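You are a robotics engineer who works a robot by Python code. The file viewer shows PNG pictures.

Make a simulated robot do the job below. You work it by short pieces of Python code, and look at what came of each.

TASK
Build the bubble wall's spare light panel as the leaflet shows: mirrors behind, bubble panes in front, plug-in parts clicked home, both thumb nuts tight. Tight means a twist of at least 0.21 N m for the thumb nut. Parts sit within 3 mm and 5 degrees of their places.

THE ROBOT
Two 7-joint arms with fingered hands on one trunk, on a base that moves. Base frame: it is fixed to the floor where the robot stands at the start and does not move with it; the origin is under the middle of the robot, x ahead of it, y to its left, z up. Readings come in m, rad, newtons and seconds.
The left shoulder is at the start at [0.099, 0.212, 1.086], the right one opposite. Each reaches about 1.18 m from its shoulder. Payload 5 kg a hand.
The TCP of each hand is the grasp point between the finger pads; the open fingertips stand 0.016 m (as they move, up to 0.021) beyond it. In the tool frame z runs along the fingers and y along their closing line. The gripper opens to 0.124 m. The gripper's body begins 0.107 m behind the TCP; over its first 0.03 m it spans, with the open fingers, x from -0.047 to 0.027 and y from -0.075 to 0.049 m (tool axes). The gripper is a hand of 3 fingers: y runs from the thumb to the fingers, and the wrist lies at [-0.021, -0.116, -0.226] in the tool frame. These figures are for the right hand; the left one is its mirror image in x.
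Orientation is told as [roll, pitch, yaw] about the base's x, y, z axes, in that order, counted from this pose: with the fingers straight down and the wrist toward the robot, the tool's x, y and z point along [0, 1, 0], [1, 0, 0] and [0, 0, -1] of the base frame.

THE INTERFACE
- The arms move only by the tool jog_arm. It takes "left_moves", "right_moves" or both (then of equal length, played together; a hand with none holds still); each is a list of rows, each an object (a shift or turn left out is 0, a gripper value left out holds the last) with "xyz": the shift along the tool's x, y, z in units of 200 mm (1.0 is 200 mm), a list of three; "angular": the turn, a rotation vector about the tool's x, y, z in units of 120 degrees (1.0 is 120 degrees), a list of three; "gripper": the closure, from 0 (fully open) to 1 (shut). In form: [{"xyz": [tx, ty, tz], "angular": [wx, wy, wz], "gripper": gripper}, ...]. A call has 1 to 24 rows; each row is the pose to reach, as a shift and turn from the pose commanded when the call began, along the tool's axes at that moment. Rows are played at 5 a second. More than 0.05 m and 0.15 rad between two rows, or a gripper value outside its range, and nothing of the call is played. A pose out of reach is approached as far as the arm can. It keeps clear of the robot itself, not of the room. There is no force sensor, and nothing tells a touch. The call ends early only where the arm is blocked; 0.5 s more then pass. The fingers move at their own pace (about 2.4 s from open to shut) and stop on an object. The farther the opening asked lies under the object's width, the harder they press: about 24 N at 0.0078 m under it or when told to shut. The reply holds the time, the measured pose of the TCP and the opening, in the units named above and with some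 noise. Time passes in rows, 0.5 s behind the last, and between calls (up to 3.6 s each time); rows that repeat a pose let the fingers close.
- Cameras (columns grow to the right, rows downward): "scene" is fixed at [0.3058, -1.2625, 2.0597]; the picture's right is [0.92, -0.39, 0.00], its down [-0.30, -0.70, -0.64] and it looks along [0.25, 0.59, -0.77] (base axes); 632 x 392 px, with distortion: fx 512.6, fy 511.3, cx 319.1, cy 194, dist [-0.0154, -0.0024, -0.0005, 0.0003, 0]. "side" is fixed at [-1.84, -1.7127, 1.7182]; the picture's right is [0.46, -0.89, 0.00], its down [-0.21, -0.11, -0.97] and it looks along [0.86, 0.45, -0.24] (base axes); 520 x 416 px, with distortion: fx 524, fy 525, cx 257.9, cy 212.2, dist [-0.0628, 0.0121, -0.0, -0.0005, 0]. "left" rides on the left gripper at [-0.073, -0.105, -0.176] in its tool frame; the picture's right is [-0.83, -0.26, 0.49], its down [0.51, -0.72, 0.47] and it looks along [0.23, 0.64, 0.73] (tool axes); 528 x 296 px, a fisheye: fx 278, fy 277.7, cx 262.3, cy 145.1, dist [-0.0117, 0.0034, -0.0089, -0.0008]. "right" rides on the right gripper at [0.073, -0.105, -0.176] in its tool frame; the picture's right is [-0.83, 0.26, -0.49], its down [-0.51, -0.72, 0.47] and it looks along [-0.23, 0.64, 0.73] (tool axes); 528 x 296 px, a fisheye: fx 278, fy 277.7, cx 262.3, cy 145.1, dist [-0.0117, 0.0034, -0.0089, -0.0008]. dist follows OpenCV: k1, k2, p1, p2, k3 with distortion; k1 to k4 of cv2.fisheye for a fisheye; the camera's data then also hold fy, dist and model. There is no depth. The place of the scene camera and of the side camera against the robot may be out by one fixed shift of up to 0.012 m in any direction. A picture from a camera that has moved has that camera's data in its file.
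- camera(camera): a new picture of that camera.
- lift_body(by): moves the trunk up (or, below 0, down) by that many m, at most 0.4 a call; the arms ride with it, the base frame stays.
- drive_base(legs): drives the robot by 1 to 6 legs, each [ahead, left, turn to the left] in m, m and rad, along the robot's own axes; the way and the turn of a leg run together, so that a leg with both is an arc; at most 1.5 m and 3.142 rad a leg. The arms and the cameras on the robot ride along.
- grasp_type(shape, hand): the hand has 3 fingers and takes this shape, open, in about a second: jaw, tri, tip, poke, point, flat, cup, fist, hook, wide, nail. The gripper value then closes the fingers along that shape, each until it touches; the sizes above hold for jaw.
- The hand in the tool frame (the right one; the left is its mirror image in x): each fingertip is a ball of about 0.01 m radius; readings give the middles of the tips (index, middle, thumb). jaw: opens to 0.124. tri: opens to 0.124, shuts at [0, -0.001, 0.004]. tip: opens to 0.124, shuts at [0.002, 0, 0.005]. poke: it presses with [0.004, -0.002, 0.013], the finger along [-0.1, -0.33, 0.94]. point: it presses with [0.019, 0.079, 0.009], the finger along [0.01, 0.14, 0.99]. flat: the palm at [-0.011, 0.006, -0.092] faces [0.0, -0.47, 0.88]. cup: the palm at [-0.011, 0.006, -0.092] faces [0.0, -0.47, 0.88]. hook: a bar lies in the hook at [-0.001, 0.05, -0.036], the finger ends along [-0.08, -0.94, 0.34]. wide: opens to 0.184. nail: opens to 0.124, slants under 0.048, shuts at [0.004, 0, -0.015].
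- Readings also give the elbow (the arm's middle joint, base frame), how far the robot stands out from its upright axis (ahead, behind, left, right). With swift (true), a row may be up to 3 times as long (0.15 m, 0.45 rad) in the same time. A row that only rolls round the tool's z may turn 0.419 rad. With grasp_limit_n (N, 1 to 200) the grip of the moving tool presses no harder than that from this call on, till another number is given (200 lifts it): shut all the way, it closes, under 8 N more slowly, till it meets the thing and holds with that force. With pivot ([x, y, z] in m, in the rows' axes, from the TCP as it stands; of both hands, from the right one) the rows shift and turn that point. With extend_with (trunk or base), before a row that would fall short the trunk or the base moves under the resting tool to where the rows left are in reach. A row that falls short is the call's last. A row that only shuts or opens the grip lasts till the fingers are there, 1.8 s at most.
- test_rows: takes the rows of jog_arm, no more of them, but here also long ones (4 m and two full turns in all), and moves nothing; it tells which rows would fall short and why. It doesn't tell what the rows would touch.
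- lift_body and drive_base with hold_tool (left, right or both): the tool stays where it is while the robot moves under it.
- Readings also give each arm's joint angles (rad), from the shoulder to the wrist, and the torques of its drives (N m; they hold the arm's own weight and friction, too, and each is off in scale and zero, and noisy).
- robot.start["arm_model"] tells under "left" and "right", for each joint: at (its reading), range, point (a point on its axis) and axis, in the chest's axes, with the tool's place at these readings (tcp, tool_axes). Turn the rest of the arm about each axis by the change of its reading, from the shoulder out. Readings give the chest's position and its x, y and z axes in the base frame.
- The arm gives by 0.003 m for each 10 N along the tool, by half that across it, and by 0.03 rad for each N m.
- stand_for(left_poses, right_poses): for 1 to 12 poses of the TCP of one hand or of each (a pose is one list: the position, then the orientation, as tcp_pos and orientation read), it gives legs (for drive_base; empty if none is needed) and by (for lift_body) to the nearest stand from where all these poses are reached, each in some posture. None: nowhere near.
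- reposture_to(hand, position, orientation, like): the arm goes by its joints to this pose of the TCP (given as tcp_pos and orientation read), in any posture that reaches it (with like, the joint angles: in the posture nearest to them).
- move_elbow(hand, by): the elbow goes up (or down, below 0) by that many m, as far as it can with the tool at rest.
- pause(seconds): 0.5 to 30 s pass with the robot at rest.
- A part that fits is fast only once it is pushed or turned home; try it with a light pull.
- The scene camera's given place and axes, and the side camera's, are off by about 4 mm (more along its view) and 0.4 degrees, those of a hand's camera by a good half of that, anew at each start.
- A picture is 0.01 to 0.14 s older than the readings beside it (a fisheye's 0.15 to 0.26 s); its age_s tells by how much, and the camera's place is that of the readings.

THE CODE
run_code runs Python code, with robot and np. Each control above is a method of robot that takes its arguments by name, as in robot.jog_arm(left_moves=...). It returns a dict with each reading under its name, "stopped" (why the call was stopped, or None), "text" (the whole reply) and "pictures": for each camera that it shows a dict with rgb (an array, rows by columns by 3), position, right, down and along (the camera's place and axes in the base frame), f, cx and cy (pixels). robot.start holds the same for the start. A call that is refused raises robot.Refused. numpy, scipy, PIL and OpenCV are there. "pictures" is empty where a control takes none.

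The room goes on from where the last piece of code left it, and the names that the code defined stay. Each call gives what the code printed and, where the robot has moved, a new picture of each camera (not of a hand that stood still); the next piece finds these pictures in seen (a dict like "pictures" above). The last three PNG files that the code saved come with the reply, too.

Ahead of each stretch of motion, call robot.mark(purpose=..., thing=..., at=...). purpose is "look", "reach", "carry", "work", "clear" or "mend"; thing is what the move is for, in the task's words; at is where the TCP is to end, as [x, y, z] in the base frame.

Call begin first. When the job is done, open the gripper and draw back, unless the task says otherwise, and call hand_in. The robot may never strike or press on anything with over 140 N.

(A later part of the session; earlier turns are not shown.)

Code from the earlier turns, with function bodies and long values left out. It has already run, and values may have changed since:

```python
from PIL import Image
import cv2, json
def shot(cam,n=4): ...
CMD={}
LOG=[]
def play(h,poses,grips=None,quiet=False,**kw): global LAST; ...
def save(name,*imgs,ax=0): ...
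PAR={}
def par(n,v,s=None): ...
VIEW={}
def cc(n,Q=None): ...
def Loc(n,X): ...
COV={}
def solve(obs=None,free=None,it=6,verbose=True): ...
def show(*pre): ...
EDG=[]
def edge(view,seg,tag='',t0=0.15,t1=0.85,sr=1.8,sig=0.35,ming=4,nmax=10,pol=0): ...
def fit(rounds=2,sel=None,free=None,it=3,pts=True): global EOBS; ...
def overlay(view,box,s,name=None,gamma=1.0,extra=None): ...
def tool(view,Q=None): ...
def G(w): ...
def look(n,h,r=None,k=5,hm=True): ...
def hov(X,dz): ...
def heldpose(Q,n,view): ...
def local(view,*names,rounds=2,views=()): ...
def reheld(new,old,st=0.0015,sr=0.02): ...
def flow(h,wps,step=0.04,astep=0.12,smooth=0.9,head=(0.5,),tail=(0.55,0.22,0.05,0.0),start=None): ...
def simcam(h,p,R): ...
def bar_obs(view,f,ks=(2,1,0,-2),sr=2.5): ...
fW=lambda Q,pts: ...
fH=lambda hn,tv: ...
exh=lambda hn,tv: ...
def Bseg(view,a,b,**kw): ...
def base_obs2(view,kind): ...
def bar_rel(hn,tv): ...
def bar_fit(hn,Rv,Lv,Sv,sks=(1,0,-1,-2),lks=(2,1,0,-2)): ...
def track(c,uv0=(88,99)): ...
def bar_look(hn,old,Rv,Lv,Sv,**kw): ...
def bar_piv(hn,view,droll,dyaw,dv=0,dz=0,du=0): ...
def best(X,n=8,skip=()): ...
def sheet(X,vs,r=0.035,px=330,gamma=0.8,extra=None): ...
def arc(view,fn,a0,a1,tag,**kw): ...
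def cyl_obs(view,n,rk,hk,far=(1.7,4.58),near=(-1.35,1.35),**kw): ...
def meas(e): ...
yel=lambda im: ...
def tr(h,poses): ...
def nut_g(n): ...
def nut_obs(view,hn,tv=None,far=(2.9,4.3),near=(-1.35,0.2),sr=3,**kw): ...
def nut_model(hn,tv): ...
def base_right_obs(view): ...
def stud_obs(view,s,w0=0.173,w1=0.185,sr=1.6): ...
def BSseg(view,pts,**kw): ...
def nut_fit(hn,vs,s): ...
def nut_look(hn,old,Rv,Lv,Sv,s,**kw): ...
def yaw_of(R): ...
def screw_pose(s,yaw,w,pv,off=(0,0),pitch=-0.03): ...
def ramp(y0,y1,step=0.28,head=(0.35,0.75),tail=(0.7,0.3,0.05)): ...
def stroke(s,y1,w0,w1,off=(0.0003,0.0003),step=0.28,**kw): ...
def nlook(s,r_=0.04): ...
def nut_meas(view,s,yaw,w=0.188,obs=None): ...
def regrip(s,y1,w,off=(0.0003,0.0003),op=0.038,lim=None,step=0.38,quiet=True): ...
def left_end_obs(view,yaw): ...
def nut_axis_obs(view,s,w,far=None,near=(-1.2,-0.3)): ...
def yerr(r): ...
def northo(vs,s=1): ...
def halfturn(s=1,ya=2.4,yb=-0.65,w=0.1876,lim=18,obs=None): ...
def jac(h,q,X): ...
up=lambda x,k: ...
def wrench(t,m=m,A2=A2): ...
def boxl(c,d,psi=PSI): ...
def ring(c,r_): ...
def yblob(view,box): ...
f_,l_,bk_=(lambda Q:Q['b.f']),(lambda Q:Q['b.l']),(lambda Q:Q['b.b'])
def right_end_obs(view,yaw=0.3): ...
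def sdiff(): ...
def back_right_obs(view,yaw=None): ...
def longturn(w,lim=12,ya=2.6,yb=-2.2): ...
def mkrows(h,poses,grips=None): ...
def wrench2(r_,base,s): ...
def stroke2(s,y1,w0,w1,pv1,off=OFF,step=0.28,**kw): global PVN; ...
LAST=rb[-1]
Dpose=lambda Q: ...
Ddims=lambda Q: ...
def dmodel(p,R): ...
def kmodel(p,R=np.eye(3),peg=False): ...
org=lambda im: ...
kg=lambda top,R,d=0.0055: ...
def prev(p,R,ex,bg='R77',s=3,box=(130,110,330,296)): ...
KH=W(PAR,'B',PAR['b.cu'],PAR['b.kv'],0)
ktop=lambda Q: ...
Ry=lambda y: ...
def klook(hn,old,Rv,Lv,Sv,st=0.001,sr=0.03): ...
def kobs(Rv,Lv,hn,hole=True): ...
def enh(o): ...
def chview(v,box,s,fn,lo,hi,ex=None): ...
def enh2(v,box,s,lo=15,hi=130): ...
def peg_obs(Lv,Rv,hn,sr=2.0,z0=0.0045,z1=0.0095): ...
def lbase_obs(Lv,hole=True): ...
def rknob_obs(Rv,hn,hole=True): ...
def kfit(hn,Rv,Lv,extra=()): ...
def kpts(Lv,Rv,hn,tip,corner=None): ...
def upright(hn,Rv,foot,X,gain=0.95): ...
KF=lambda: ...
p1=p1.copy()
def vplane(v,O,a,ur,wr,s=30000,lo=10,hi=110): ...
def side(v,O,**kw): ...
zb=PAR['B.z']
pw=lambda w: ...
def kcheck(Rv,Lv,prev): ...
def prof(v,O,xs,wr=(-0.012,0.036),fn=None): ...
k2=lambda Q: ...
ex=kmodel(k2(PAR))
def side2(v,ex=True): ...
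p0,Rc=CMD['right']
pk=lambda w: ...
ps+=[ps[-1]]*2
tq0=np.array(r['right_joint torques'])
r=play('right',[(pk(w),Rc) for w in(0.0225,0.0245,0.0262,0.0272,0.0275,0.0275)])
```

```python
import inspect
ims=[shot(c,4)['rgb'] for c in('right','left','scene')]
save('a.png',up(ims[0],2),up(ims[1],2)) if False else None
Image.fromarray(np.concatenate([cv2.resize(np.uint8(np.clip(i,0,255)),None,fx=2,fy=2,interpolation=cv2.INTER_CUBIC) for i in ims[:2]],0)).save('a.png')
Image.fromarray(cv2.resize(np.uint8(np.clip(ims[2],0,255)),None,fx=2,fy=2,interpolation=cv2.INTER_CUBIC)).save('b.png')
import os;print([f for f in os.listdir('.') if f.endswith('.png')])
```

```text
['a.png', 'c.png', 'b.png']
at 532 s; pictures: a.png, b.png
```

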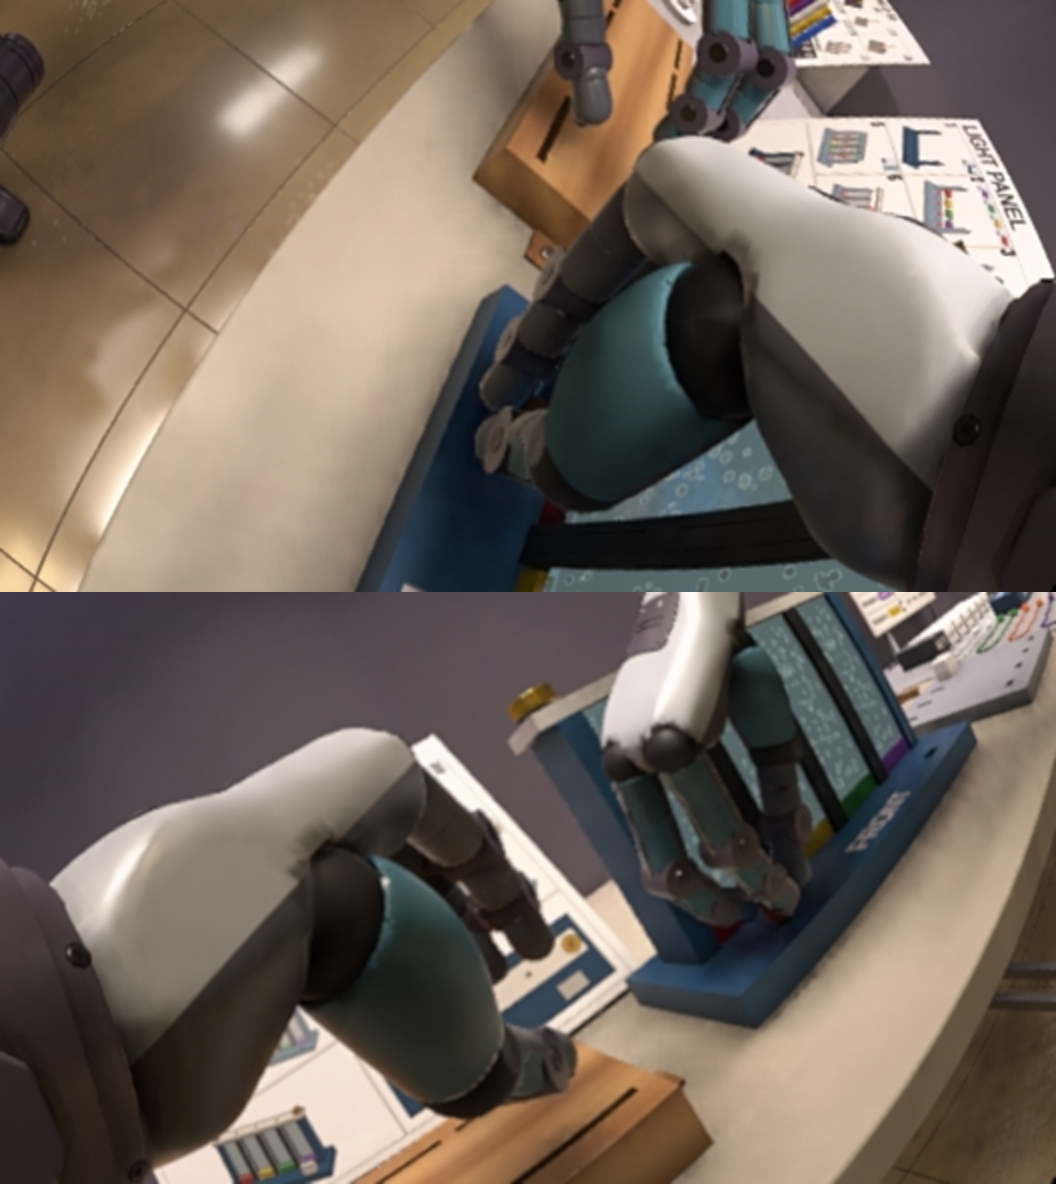

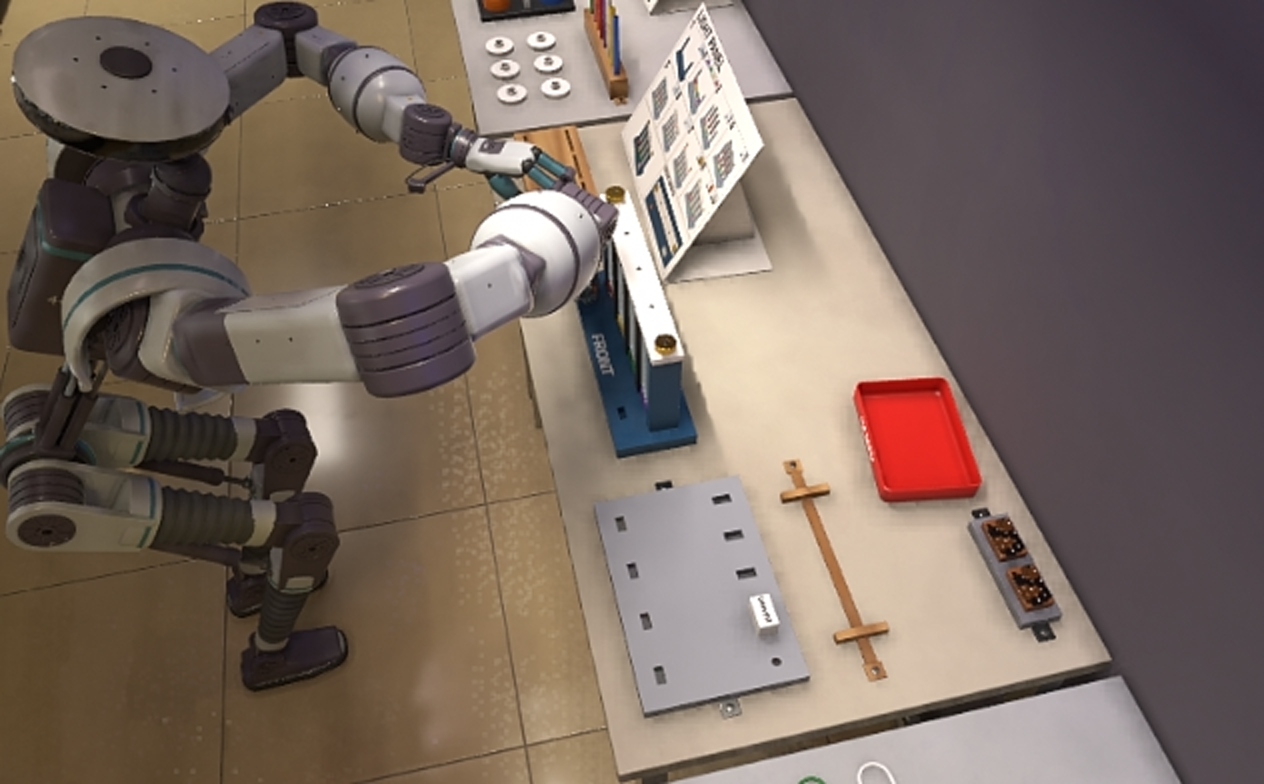

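```python
for e in LOG[-14:]:
    h=e['h'];r=e['r']
    print(h[0],r['time'],'cmd',np.round(Loc('B',e['cmd'][0])*1e3,1),'meas',np.round(Loc('B',np.array(r[h+'_tcp_pos']))*1e3,1),'op',r[h+'_opening'],'tips',np.round(np.array(r[h+'_fingertips'])*1e3,1).tolist(),'tq',r[h+'_joint torques'])
show('kn.','hk','dr.','D.','b.')
print(list(VIEW)[-20:])
```

```text
r 502.1 cmd [   0.4 -160.8  187.4] meas [   0.1 -160.2  188.2] op 0.0436 tips [[8.8, 30.4, 4.3], [-14.8, 31.4, 5.1], [0.2, -33.0, 2.5]] tq [25.08, 18.96, 15.72, -4.32, 0.42, 1.41, -0.09]
r 505.8 cmd [  45.1 -541.    45.4] meas [  44.6 -541.4   44.2] op 0.0323 tips [[8.7, 25.4, 4.5], [-15.0, 24.6, 4.4], [0.6, -25.9, 2.4]] tq [20.24, 28.22, 16.27, 3.7, -0.24, 1.26, -0.07]
r 508.3 cmd [  45.3 -541.7   14.7] meas [  45.7 -541.4   15. ] op 0.0091 tips [[8.2, 11.6, 4.3], [-16.7, 14.1, 5.1], [-0.3, -14.0, 3.3]] tq [18.33, 28.14, 16.52, 2.12, -0.16, 1.42, -0.22]
r 513.1 cmd [-58.3 117.4  39.6] meas [-58.2 116.5  40. ] op 0.0075 tips [[9.8, 9.7, 4.0], [-16.7, 14.1, 5.1], [1.0, -14.7, 3.5]] tq [33.3, 7.11, 13.99, -6.92, 0.67, 1.18, -0.32]
l 515.0 cmd [-74.1 269.4  67.8] meas [-75.4 268.4  68.3] op 0.0305 tips [[-8.4, 25.1, 4.7], [15.0, 24.2, 5.1], [0.3, -27.2, 4.5]] tq [30.09, 10.9, 9.15, -2.32, -0.51, 1.96, 0.08]
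r 516.4 cmd [-59.1 117.8  32.1] meas [-57.8 117.2  32.6] op 0.0075 tips [[9.7, 9.2, 4.8], [-16.7, 14.1, 5.1], [1.0, -14.7, 3.5]] tq [33.79, 7.84, 13.91, -6.84, 0.74, 1.07, -0.07]
r 517.9 cmd [-58.9 117.5  25.6] meas [-58.6 118.4  26.5] op 0.0075 tips [[9.7, 9.2, 4.8], [-16.7, 14.1, 5.1], [1.0, -14.7, 3.5]] tq [33.38, 6.89, 12.4, -5.51, 0.32, 0.87, -0.14]
r 519.6 cmd [-58.9 117.5   8.1] meas [-60.6 118.8  18.7] op 0.0077 tips [[7.9, 6.9, 2.8], [-15.4, 12.7, 3.9], [0.0, -14.4, 2.6]] tq [21.17, 8.2, 5.81, 1.22, 0.06, -0.36, -0.22]
r 521.0 cmd [-58.9 117.5  26.4] meas [-58.9 117.5  25.3] op 0.007 tips [[7.8, 9.5, 4.1], [-15.8, 15.3, 6.7], [1.1, -15.1, 3.4]] tq [37.03, 7.66, 15.35, -6.88, 1.1, 1.46, -0.16]
r 522.9 cmd [-58.5 117.1   3. ] meas [-60.8 118.2  18.8] op 0.007 tips [[8.9, 3.3, 2.2], [-16.5, 13.7, 4.0], [1.0, -12.7, 2.1]] tq [16.92, 8.04, 3.36, -0.62, -0.83, 0.44, -0.25]
r 525.0 cmd [-58.5 117.1  27. ] meas [-58.8 117.2  24.8] op 0.0067 tips [[9.2, 9.2, 3.8], [-14.5, 15.7, 5.8], [1.4, -15.3, 3.0]] tq [36.04, 8.12, 15.17, -7.8, 0.47, 1.39, -0.17]
r 527.8 cmd [-70.5 117.1  57. ] meas [-69.3 118.2  57. ] op 0.0306 tips [[9.0, 26.3, 4.3], [-16.4, 25.8, 4.6], [0.2, -28.1, 3.8]] tq [32.34, 8.17, 11.93, -7.11, 0.68, 0.96, 0.0]
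r 530.8 cmd [-58.9 117.5  20.7] meas [-60.  118.6  20.5] op 0.0057 tips [[8.1, 7.6, 3.5], [-16.2, 15.0, 5.1], [0.1, -16.0, 3.0]] tq [33.89, 7.35, 13.58, -6.26, 0.53, 1.03, -0.2]
r 532.0 cmd [-58.9 117.5  27.5] meas [-57.9 119.3  27.8] op 0.0047 tips [[8.0, 5.6, 3.5], [-16.2, 15.0, 5.1], [1.1, -14.0, 2.7]] tq [35.74, 8.02, 14.77, -8.05, 0.43, 1.24, -0.32]
kn.r=8.6(0.3)  kn.h=20.2(0.6)  kn.pl=9.4(0.4)  kn.pr=4.8(0.3)
hk.t0=-4.5(0.0)  hk.w0=0.0(0.0)  hk.t1=1.4(0.0)  hk.w1=0.0(0.0)  hk.t2=0.4(0.0)  hk.w2=0.0(0.0)  hk2.t0=-4.7(0.4)  hk2.w0=7.4(16.8)  hk2.t1=1.3(0.5)  hk2.w1=3.8(26.6)  hk2.t2=0.2(0.8)  hk2.w2=0.0(30.0)  hk3.t0=-5.5(0.4)  hk3.w0=-0.1(20.7)  hk3.t1=1.5(0.5)  hk3.w1=-80.3(20.1)  hk3.t2=0.2(0.6)  hk3.w2=36.8(77.6)  hk4.t0=-5.3(0.3)  hk4.w0=-7.5(14.1)  hk4.t1=1.3(0.3)  hk4.w1=-73.9(16.5)  hk4.t2=0.5(0.4)  hk4.w2=36.6(20.0)  hk5.t0=-5.3(0.0)  hk5.w0=-7.5(0.0)  hk5.t1=1.3(0.0)  hk5.w1=-73.9(0.0)  hk5.t2=0.5(0.0)  hk5.w2=36.6(0.0)  hk6.t0=-5.3(0.0)  hk6.w0=-7.5(0.0)  hk6.t1=1.3(0.0)  hk6.w1=-73.9(0.0)  hk6.t2=0.5(0.0)  hk6.w2=36.6(0.0)
dr.u=12.7(0.1)  dr.v=21.4(0.1)  dr.h=26.0(0.3)
D.x=687.5(0.2)  D.y=-769.4(0.1)  D.z=896.2(0.3)  D.psi=-170.7(7.7)
b.pitch=78.0(0.1)  b.cu=-53.0(0.1)  b.cv=-120.1(0.2)  b.kv=120.0(0.1)  b.su=5.1(0.0)  b.sv=11.1(0.1)  b.pu=12.2(0.0)  b.pv=6.1(0.0)  b.f=-75.2(0.1)  b.b=44.9(0.1)  b.l=185.0(0.2)  b.eu=21.7(0.1)  b.ei=147.1(0.2)  b.eo=164.7(0.2)  b.eh=159.2(0.4)  b.t=21.4(0.4)  b.kr=5.2(0.1)  b.pd=12.2(0.3)  b.sd=11.7(0.3)
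['L81', 'S87', 'R84', 'L82', 'R85', 'L83', 'R86', 'L84', 'R87', 'L85', 'R88', 'L86', 'R89', 'L87', 'R90', 'L88', 'R91', 'L89', 'R92', 'L90']
at 532 s; pictures: none, as the robot has not moved
```

```python
def avg(h='right',n=12):
    L=[robot.camera(camera='side') for i in range(n)]
    o={k:np.mean([l[h+'_'+k] for l in L],0) for k in('tcp_pos','fingertips','joint torques','joint angles','orientation')}
    return o
try:
    a0=avg();print(np.round(Loc('B',a0['tcp_pos'])*1e3,1),np.round(a0['fingertips']*1e3,1).tolist(),np.round(a0['joint torques'],2))
except Exception as e: print('err',e)
Rk=CMD['right'][1].copy()
robot.mark(purpose='mend',thing='knob',at=list(map(float,pk(0.036))))
r=play('right',[(pk(w),Rk) for w in(0.0305,0.034,0.0357,0.036,0.036)])
try:
    a1=avg();print(np.round(Loc('B',a1['tcp_pos'])*1e3,1),np.round(a1['fingertips']*1e3,1).tolist(),np.round(a1['joint torques'],2))
except Exception as e: print('err',e)
klook('hk7','hk4','R93','L91','S88',0.002,0.08)
```

```text
err 'right_tcp_pos'
right t 533.1 stop None pos [ 0.6918 -0.1547  0.9099] err mm [0.5 0.4 0.8] rot err [ 0.002  0.001 -0.002] open 0.0047
   q [-0.155, 2.347, 0.66, 1.99, 2.288, -0.56, -0.813] tq [34.07, 7.06, 12.94, -7.24, 0.58, 0.91, -0.12]
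err 'right_tcp_pos'
tool [-0.0587  0.1182  0.0372]
at 533 s; pictures: scene, right, side, a.png
```

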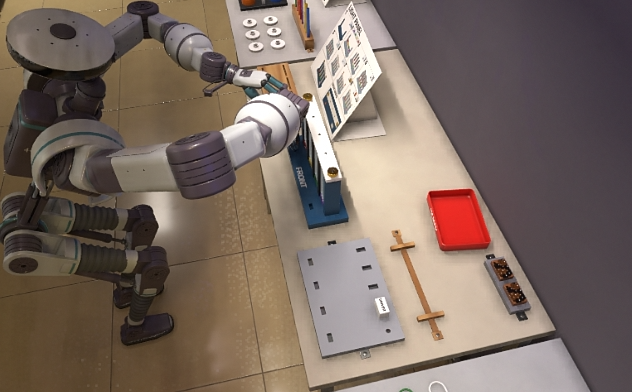

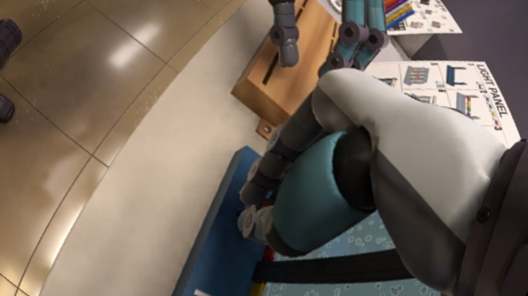

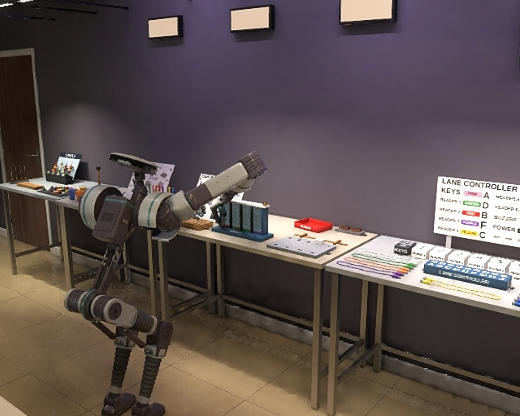

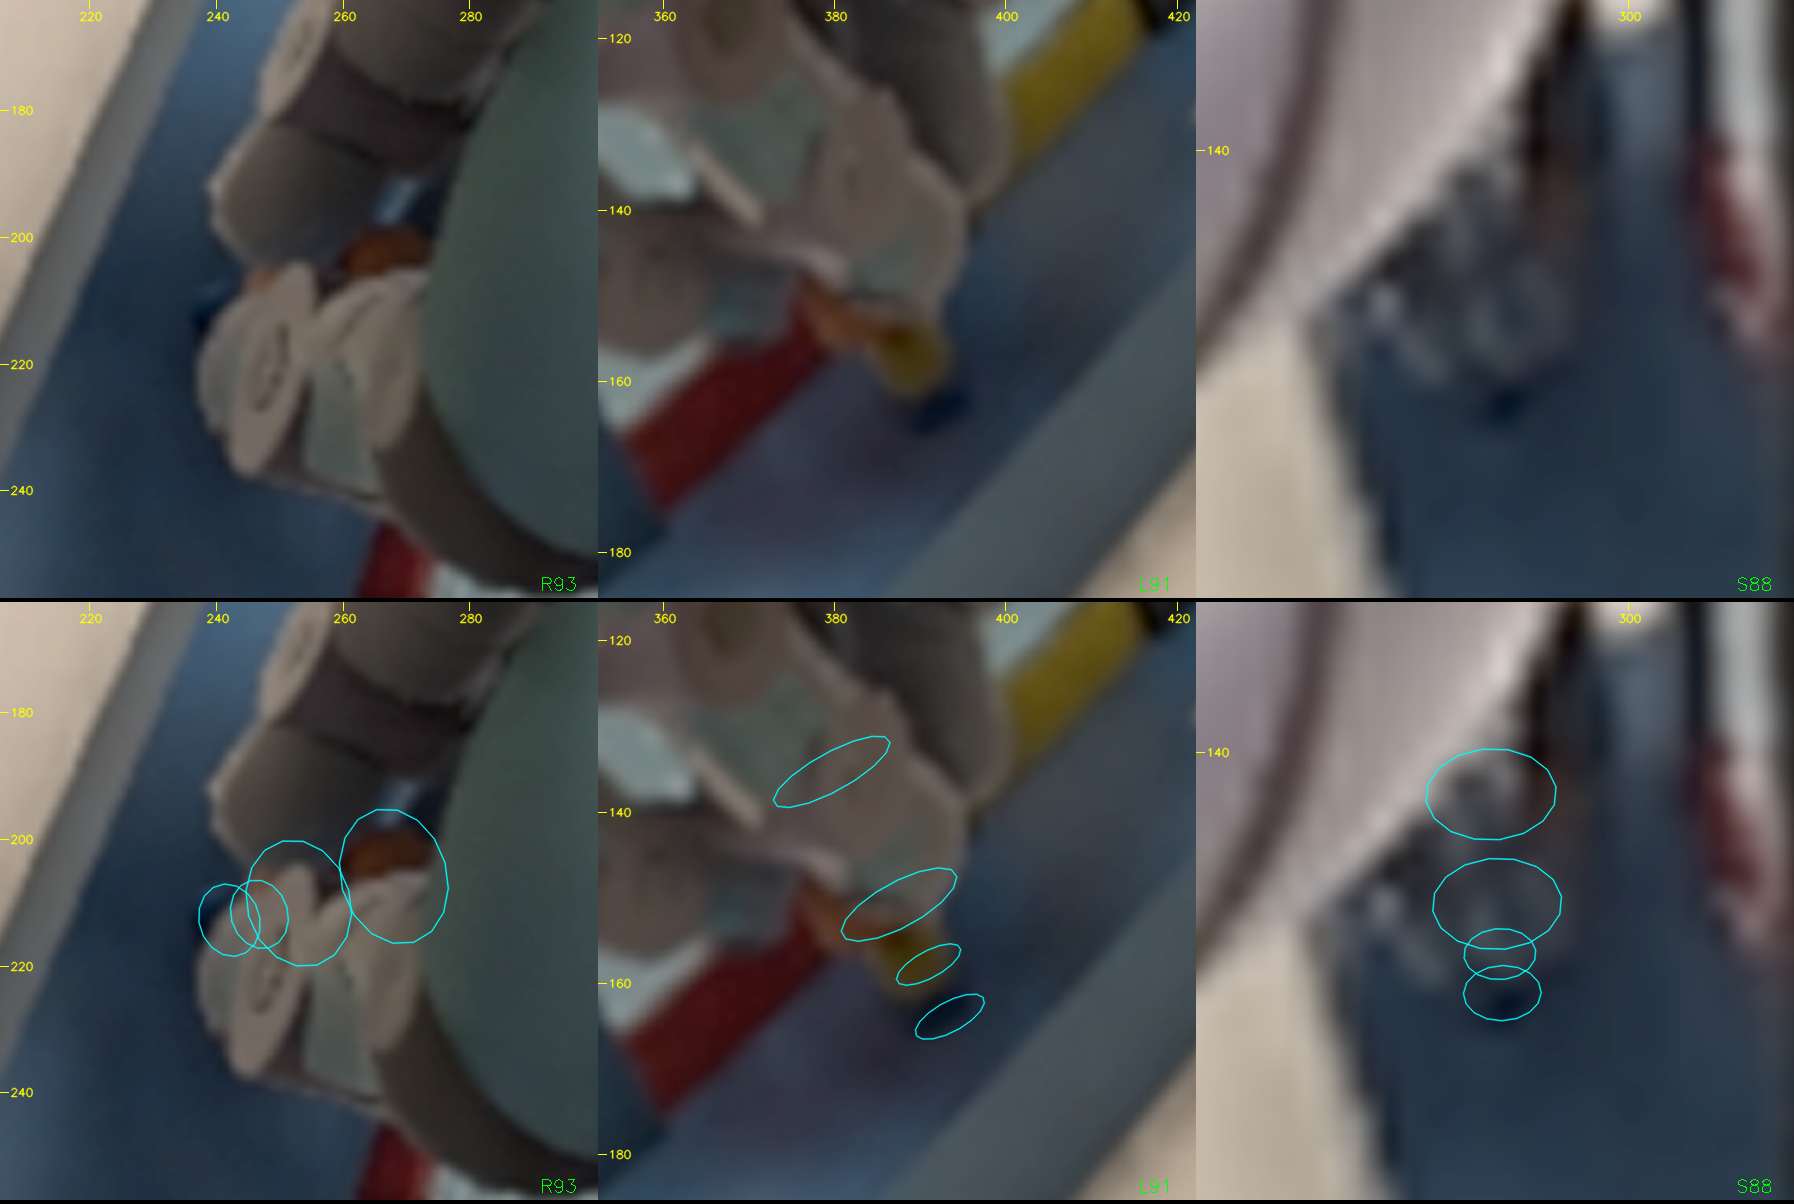

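```python
print(LAST['right_fingertips'])
look('L92','left',k=24,hm=False);look('R94','right',k=16,hm=False)
lbase_obs('L92',hole=True);local('L92')
v='R94'
Bseg(v,lambda Q:(f_(Q),0.18,-Q['b.t']),lambda Q:(f_(Q),0.05,-Q['b.t']),t0=0.05,t1=0.95,nmax=12,sr=2.5)
Bseg(v,lambda Q:(f_(Q),0.18,0),lambda Q:(f_(Q),0.05,0),t0=0.05,t1=0.95,nmax=12,sr=2.0)
Bseg(v,lambda Q:(f_(Q),l_(Q),0),lambda Q:(-0.058,l_(Q),0),t0=0.1,t1=0.9,nmax=5,sr=2.5);local(v);print(Loc('B',tool(v)[0]))
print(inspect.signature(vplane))
save('a.png',np.concatenate([side(v,KH,ur=(-0.02,0.02),wr=(-0.008,0.042),s=18000,lo=20,hi=100) for v in['L85','L92']],1))
save('b.png',np.concatenate([enh(overlay(v,(225,180,295,240),13,gamma=0.7)) for v in['R87','R94']],1))
```

```text
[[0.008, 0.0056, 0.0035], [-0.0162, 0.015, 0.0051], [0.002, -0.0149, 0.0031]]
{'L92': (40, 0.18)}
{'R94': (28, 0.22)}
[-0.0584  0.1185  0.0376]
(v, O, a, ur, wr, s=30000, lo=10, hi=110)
at 533 s; pictures: a.png, b.png
```

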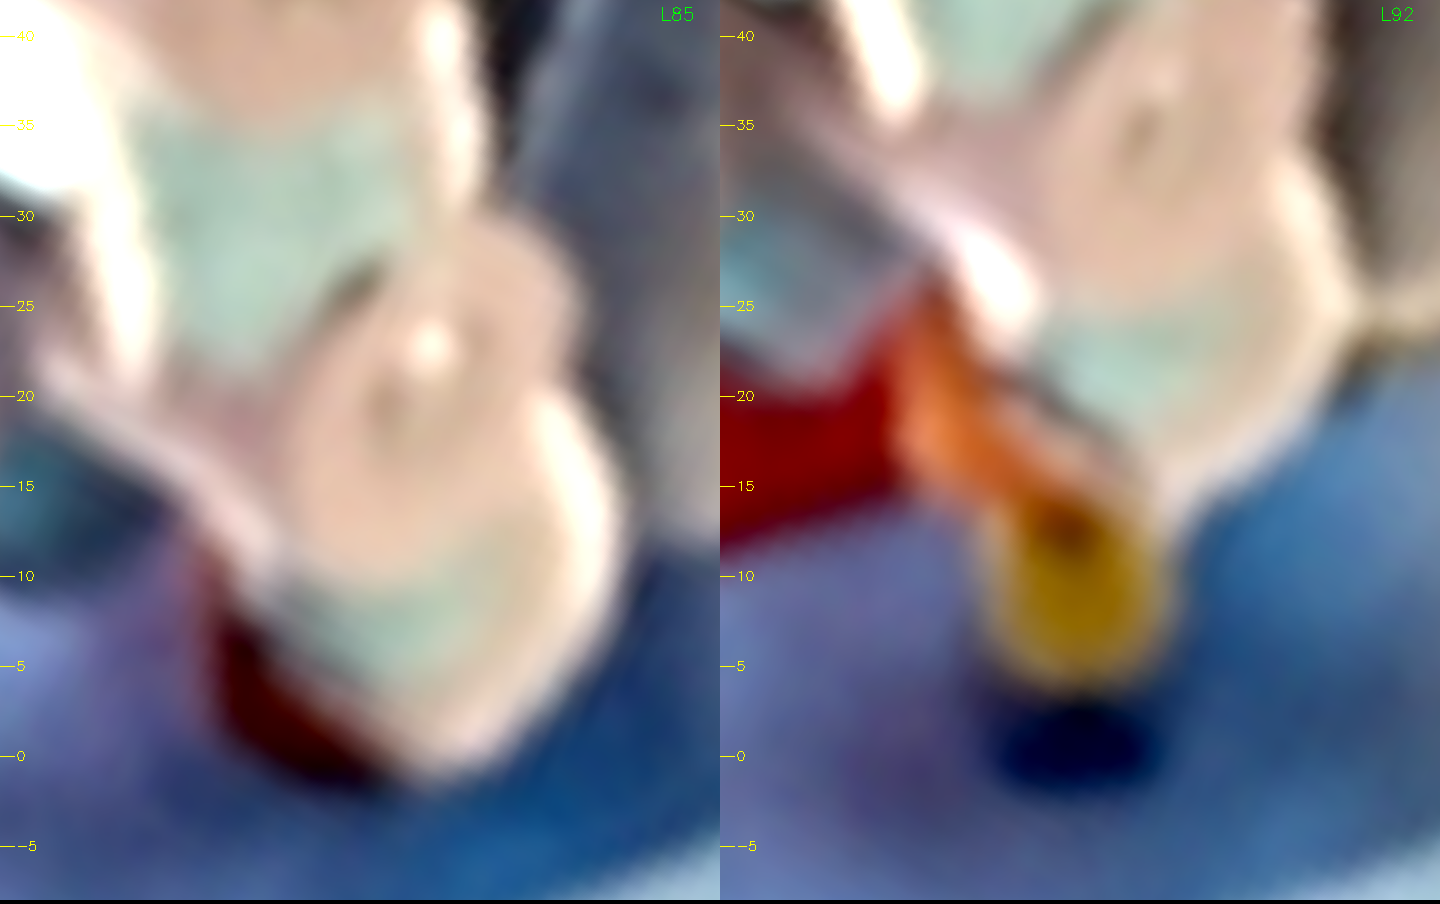

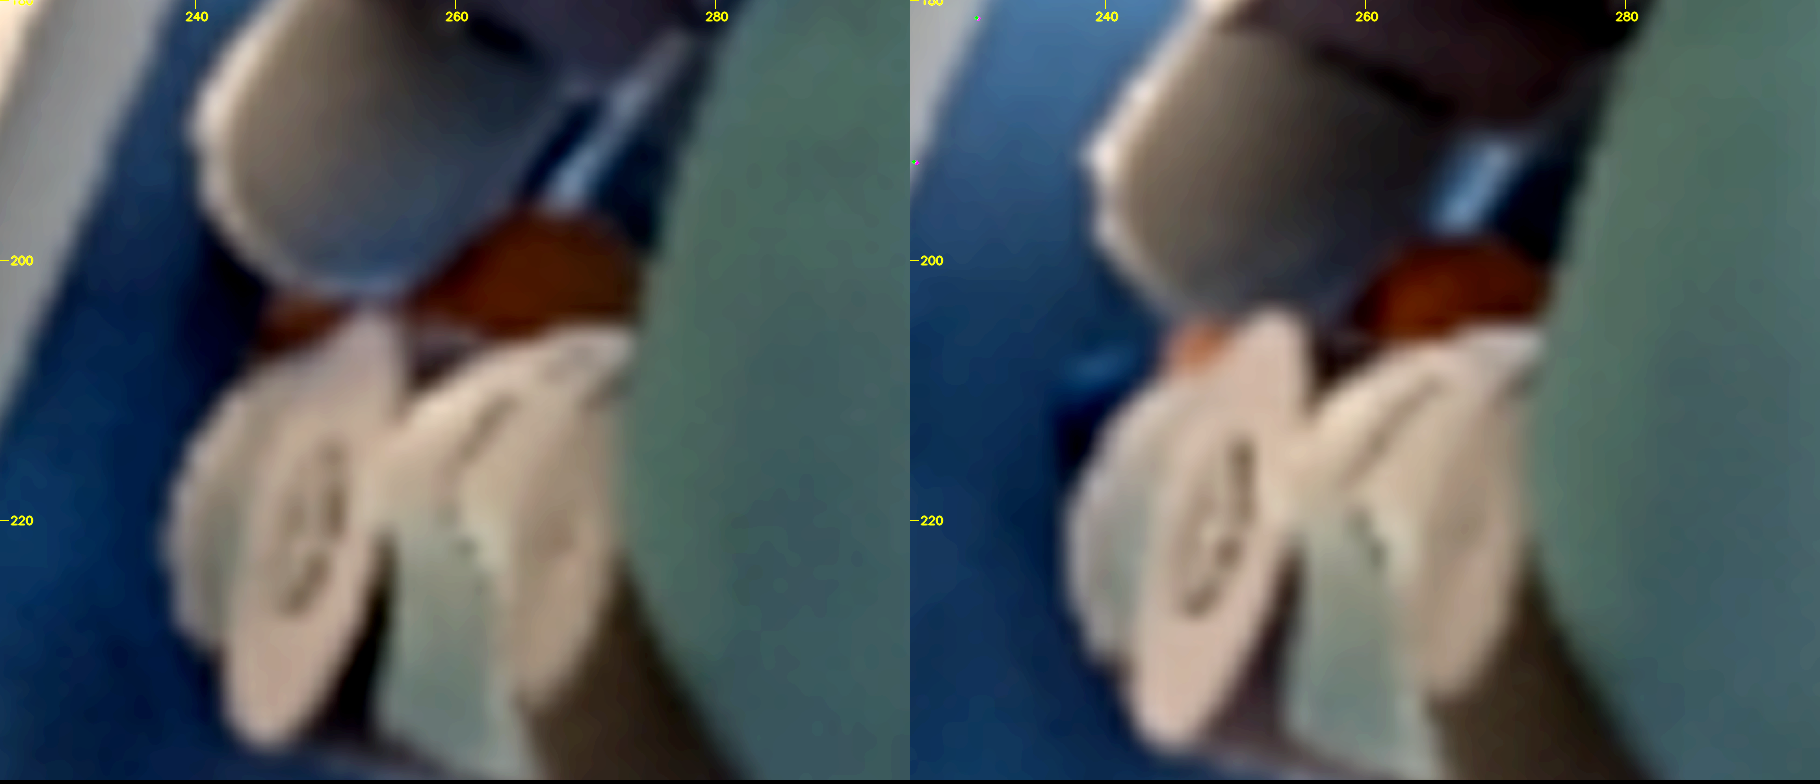

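```python
reheld('hk8','hk4',0.003,0.12)
PAR['hk8.t0']=-0.0075;PAR['hk8.t1']=0.0;PAR['hk8.t2']=0.0018
hn,Rv,Lv='hk8','R94','L92'
top=lambda Q:(heldpose(Q,hn,Rv)[0],Q['kn.r'],heldpose(Q,hn,Rv)[1])
def botf(Q): p,R=heldpose(Q,'hk8','R94');return p-R[:,2]*Q['kn.h'],Q['kn.r'],R
arc(Rv,lambda Q:(heldpose(Q,'hk8','R94')[0],Q['kn.r'],heldpose(Q,'hk8','R94')[1]),3.9,5.2,'cyl',chan=org,sr=2.5)
peg_obs(Lv,Rv,hn,sr=2.5,z0=0.001,z1=0.008)
p,R=heldpose(PAR,hn,Rv);d=R.T@(cc(Lv)['position']-p);nn=np.array([-d[1],d[0],0])/np.hypot(d[0],d[1])
def seg(Q,nn=nn):
    p,R=heldpose(Q,'hk8','R94');return p+(-nn*Q['kn.r']-np.array([[0,0,Q['kn.h']-0.001],[0,0,Q['kn.h']-0.007]]))@R.T
edge(Lv,seg,'cyl',t0=0,t1=1,sr=2.5,nmax=4,ming=1.5);EDG[-1].update(polys=[])
q=kfit(hn,Rv,Lv)
```

```text
{'L92': (48, 0.18), 'R94': (33, 0.18)}
hk8.t0=-8.5(0.6)  hk8.w0=4.9(38.0)  hk8.t1=1.5(0.7)  hk8.w1=-14.1(57.9)  hk8.t2=3.7(0.8)  hk8.w2=40.0(119.7)
R94.p0=0.4(0.3)  R94.r0=0.2(0.8)  R94.p1=0.4(0.4)  R94.r1=-0.2(0.8)  R94.p2=0.2(0.5)  R94.r2=-0.0(0.8)
L92.p0=-1.2(0.4)  L92.r0=0.1(0.7)  L92.p1=0.1(0.4)  L92.r1=0.3(0.8)  L92.p2=-0.2(0.3)  L92.r2=-0.8(0.7)
kn.r=8.6(0.3)  kn.h=20.2(0.6)  kn.pl=9.4(0.4)  kn.pr=4.8(0.3)
foot rel [ 3.3 -1.8  5.5] axis [0.013 0.058 0.998] tool-cmd [0.6 1.2 1.5]
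at 533 s; pictures: a.png
```

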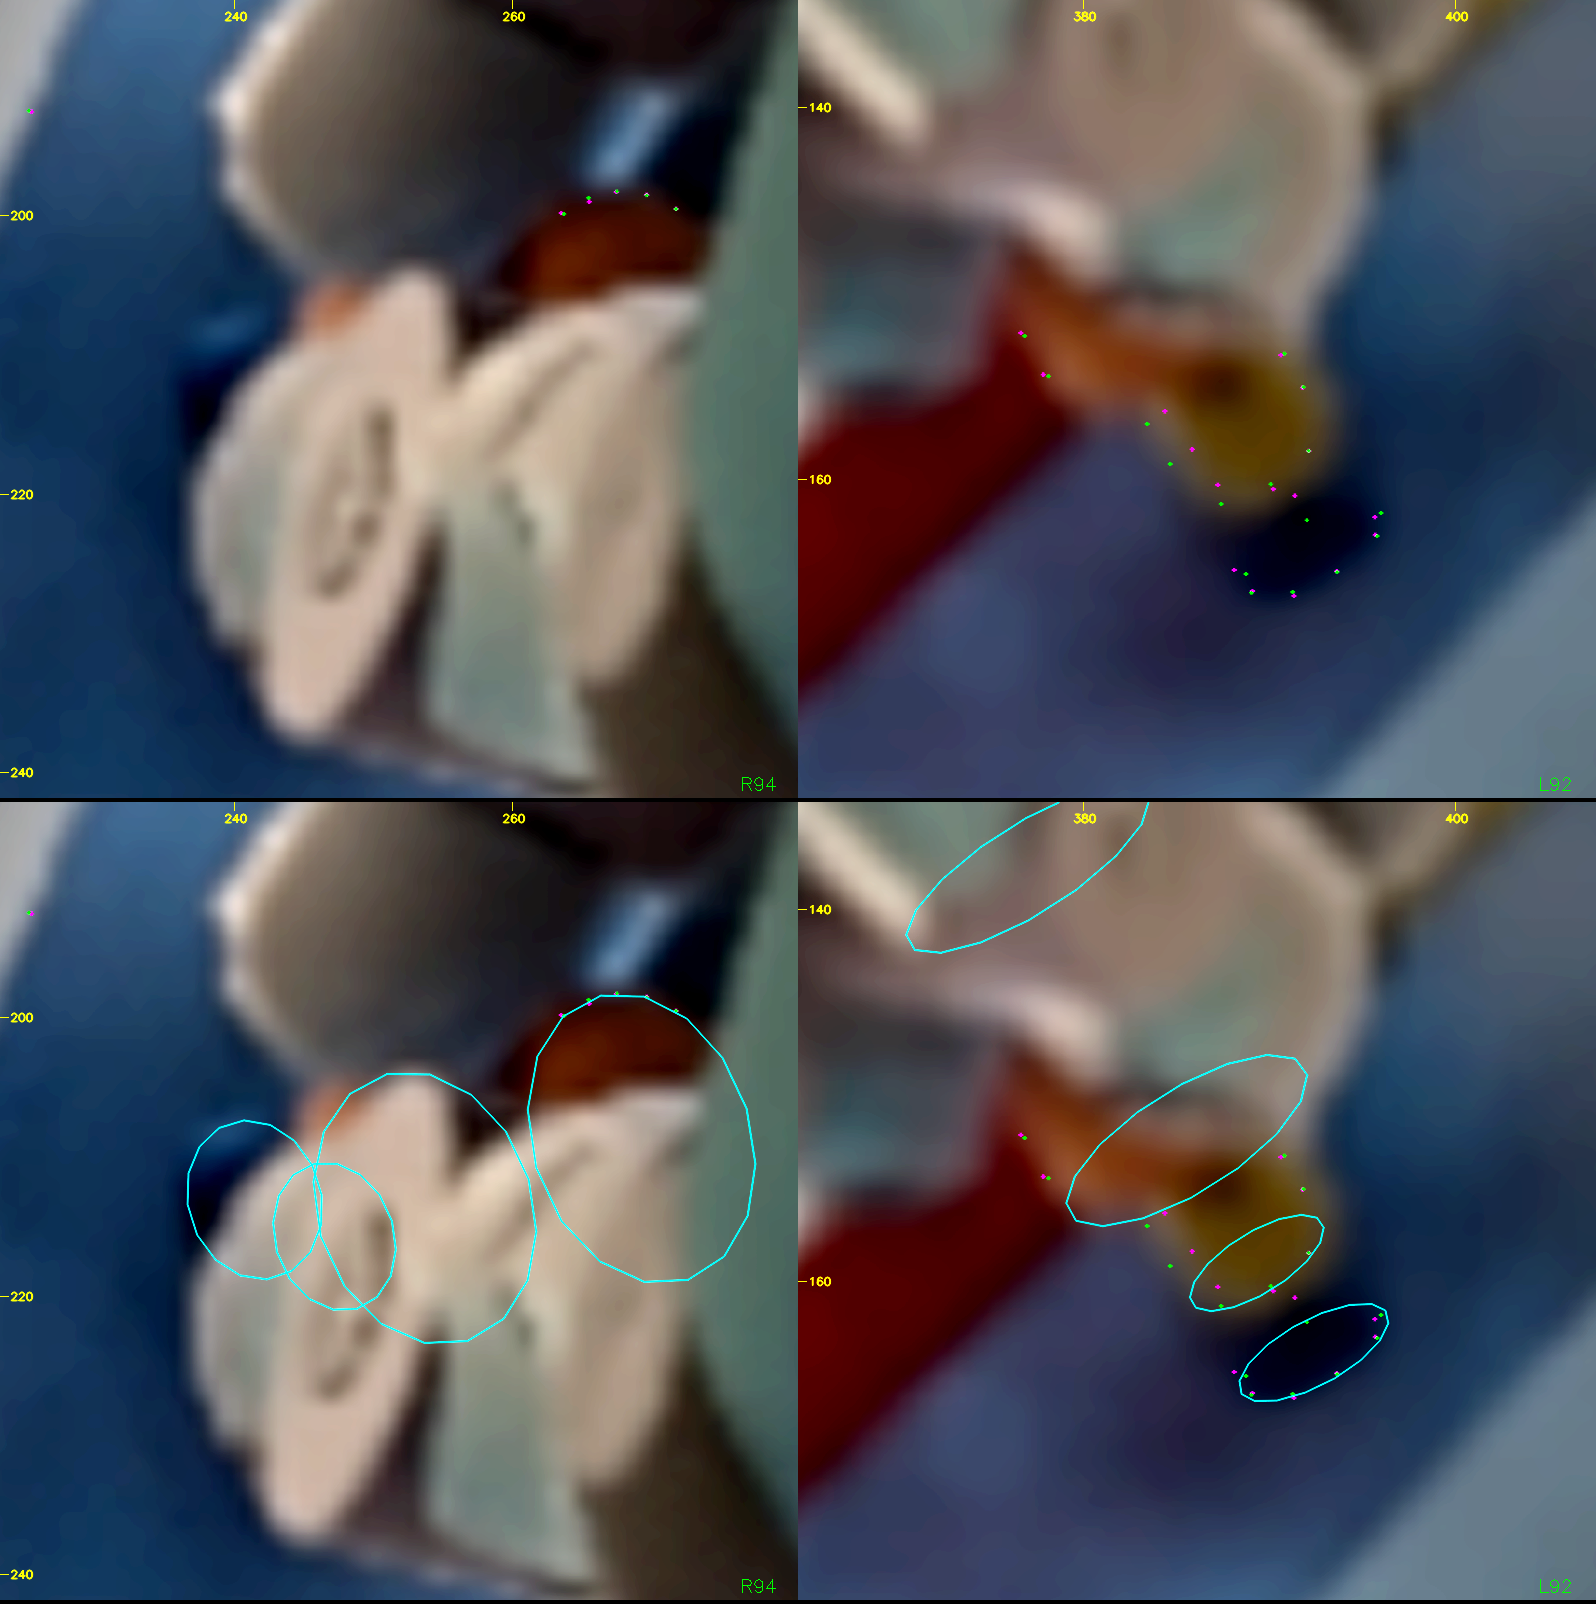

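```python
par('hk8.t0',-0.008,0.0007);par('hk8.t1',-0.0003,0.0007)
arc(Rv,botf,-1.15,-0.55,'cyl',chan=org,sr=2.5,ming=2)
arc(Rv,lambda Q:(heldpose(Q,'hk8','R94')[0],Q['kn.r'],heldpose(Q,'hk8','R94')[1]),5.15,5.6,'cyl',chan=org,sr=2.5,ming=2)
q=kfit(hn,Rv,Lv)
def cmpk(vs,hns):
    out=[]
    for (Rv_,Lv_),hn_ in zip(vs,hns):
        p,R=heldpose(PAR,hn_,Rv_);ex=kmodel(p,R,True)+ring(KH,0.0052)
        out.append(enh(sheet(p-[0,0,0.022],[Rv_,Lv_],0.022,600,0.7,extra=ex)))
    return out
save('b.png',*cmpk([('R86','L84'),('R94','L92')],['hk4','hk8']))
```

```text
{'L92': (48, 0.18), 'R94': (37, 0.23)}
hk8.t0=-7.2(0.3)  hk8.w0=31.8(16.6)  hk8.t1=0.0(0.4)  hk8.w1=-113.3(29.6)  hk8.t2=2.6(0.6)  hk8.w2=44.5(119.8)
R94.p0=0.3(0.3)  R94.r0=0.2(0.8)  R94.p1=0.3(0.4)  R94.r1=-0.2(0.8)  R94.p2=0.3(0.4)  R94.r2=-0.0(0.8)
L92.p0=-1.2(0.4)  L92.r0=0.1(0.7)  L92.p1=0.1(0.4)  L92.r1=0.3(0.8)  L92.p2=-0.2(0.3)  L92.r2=-0.8(0.7)
kn.r=8.6(0.3)  kn.h=20.2(0.6)  kn.pl=9.4(0.4)  kn.pr=4.8(0.3)
foot rel [ 1.2 -0.3  6.6] axis [ 0.032 -0.043  0.999] tool-cmd [0.5 1.1 1.6]
at 533 s; pictures: a.png, b.png
```

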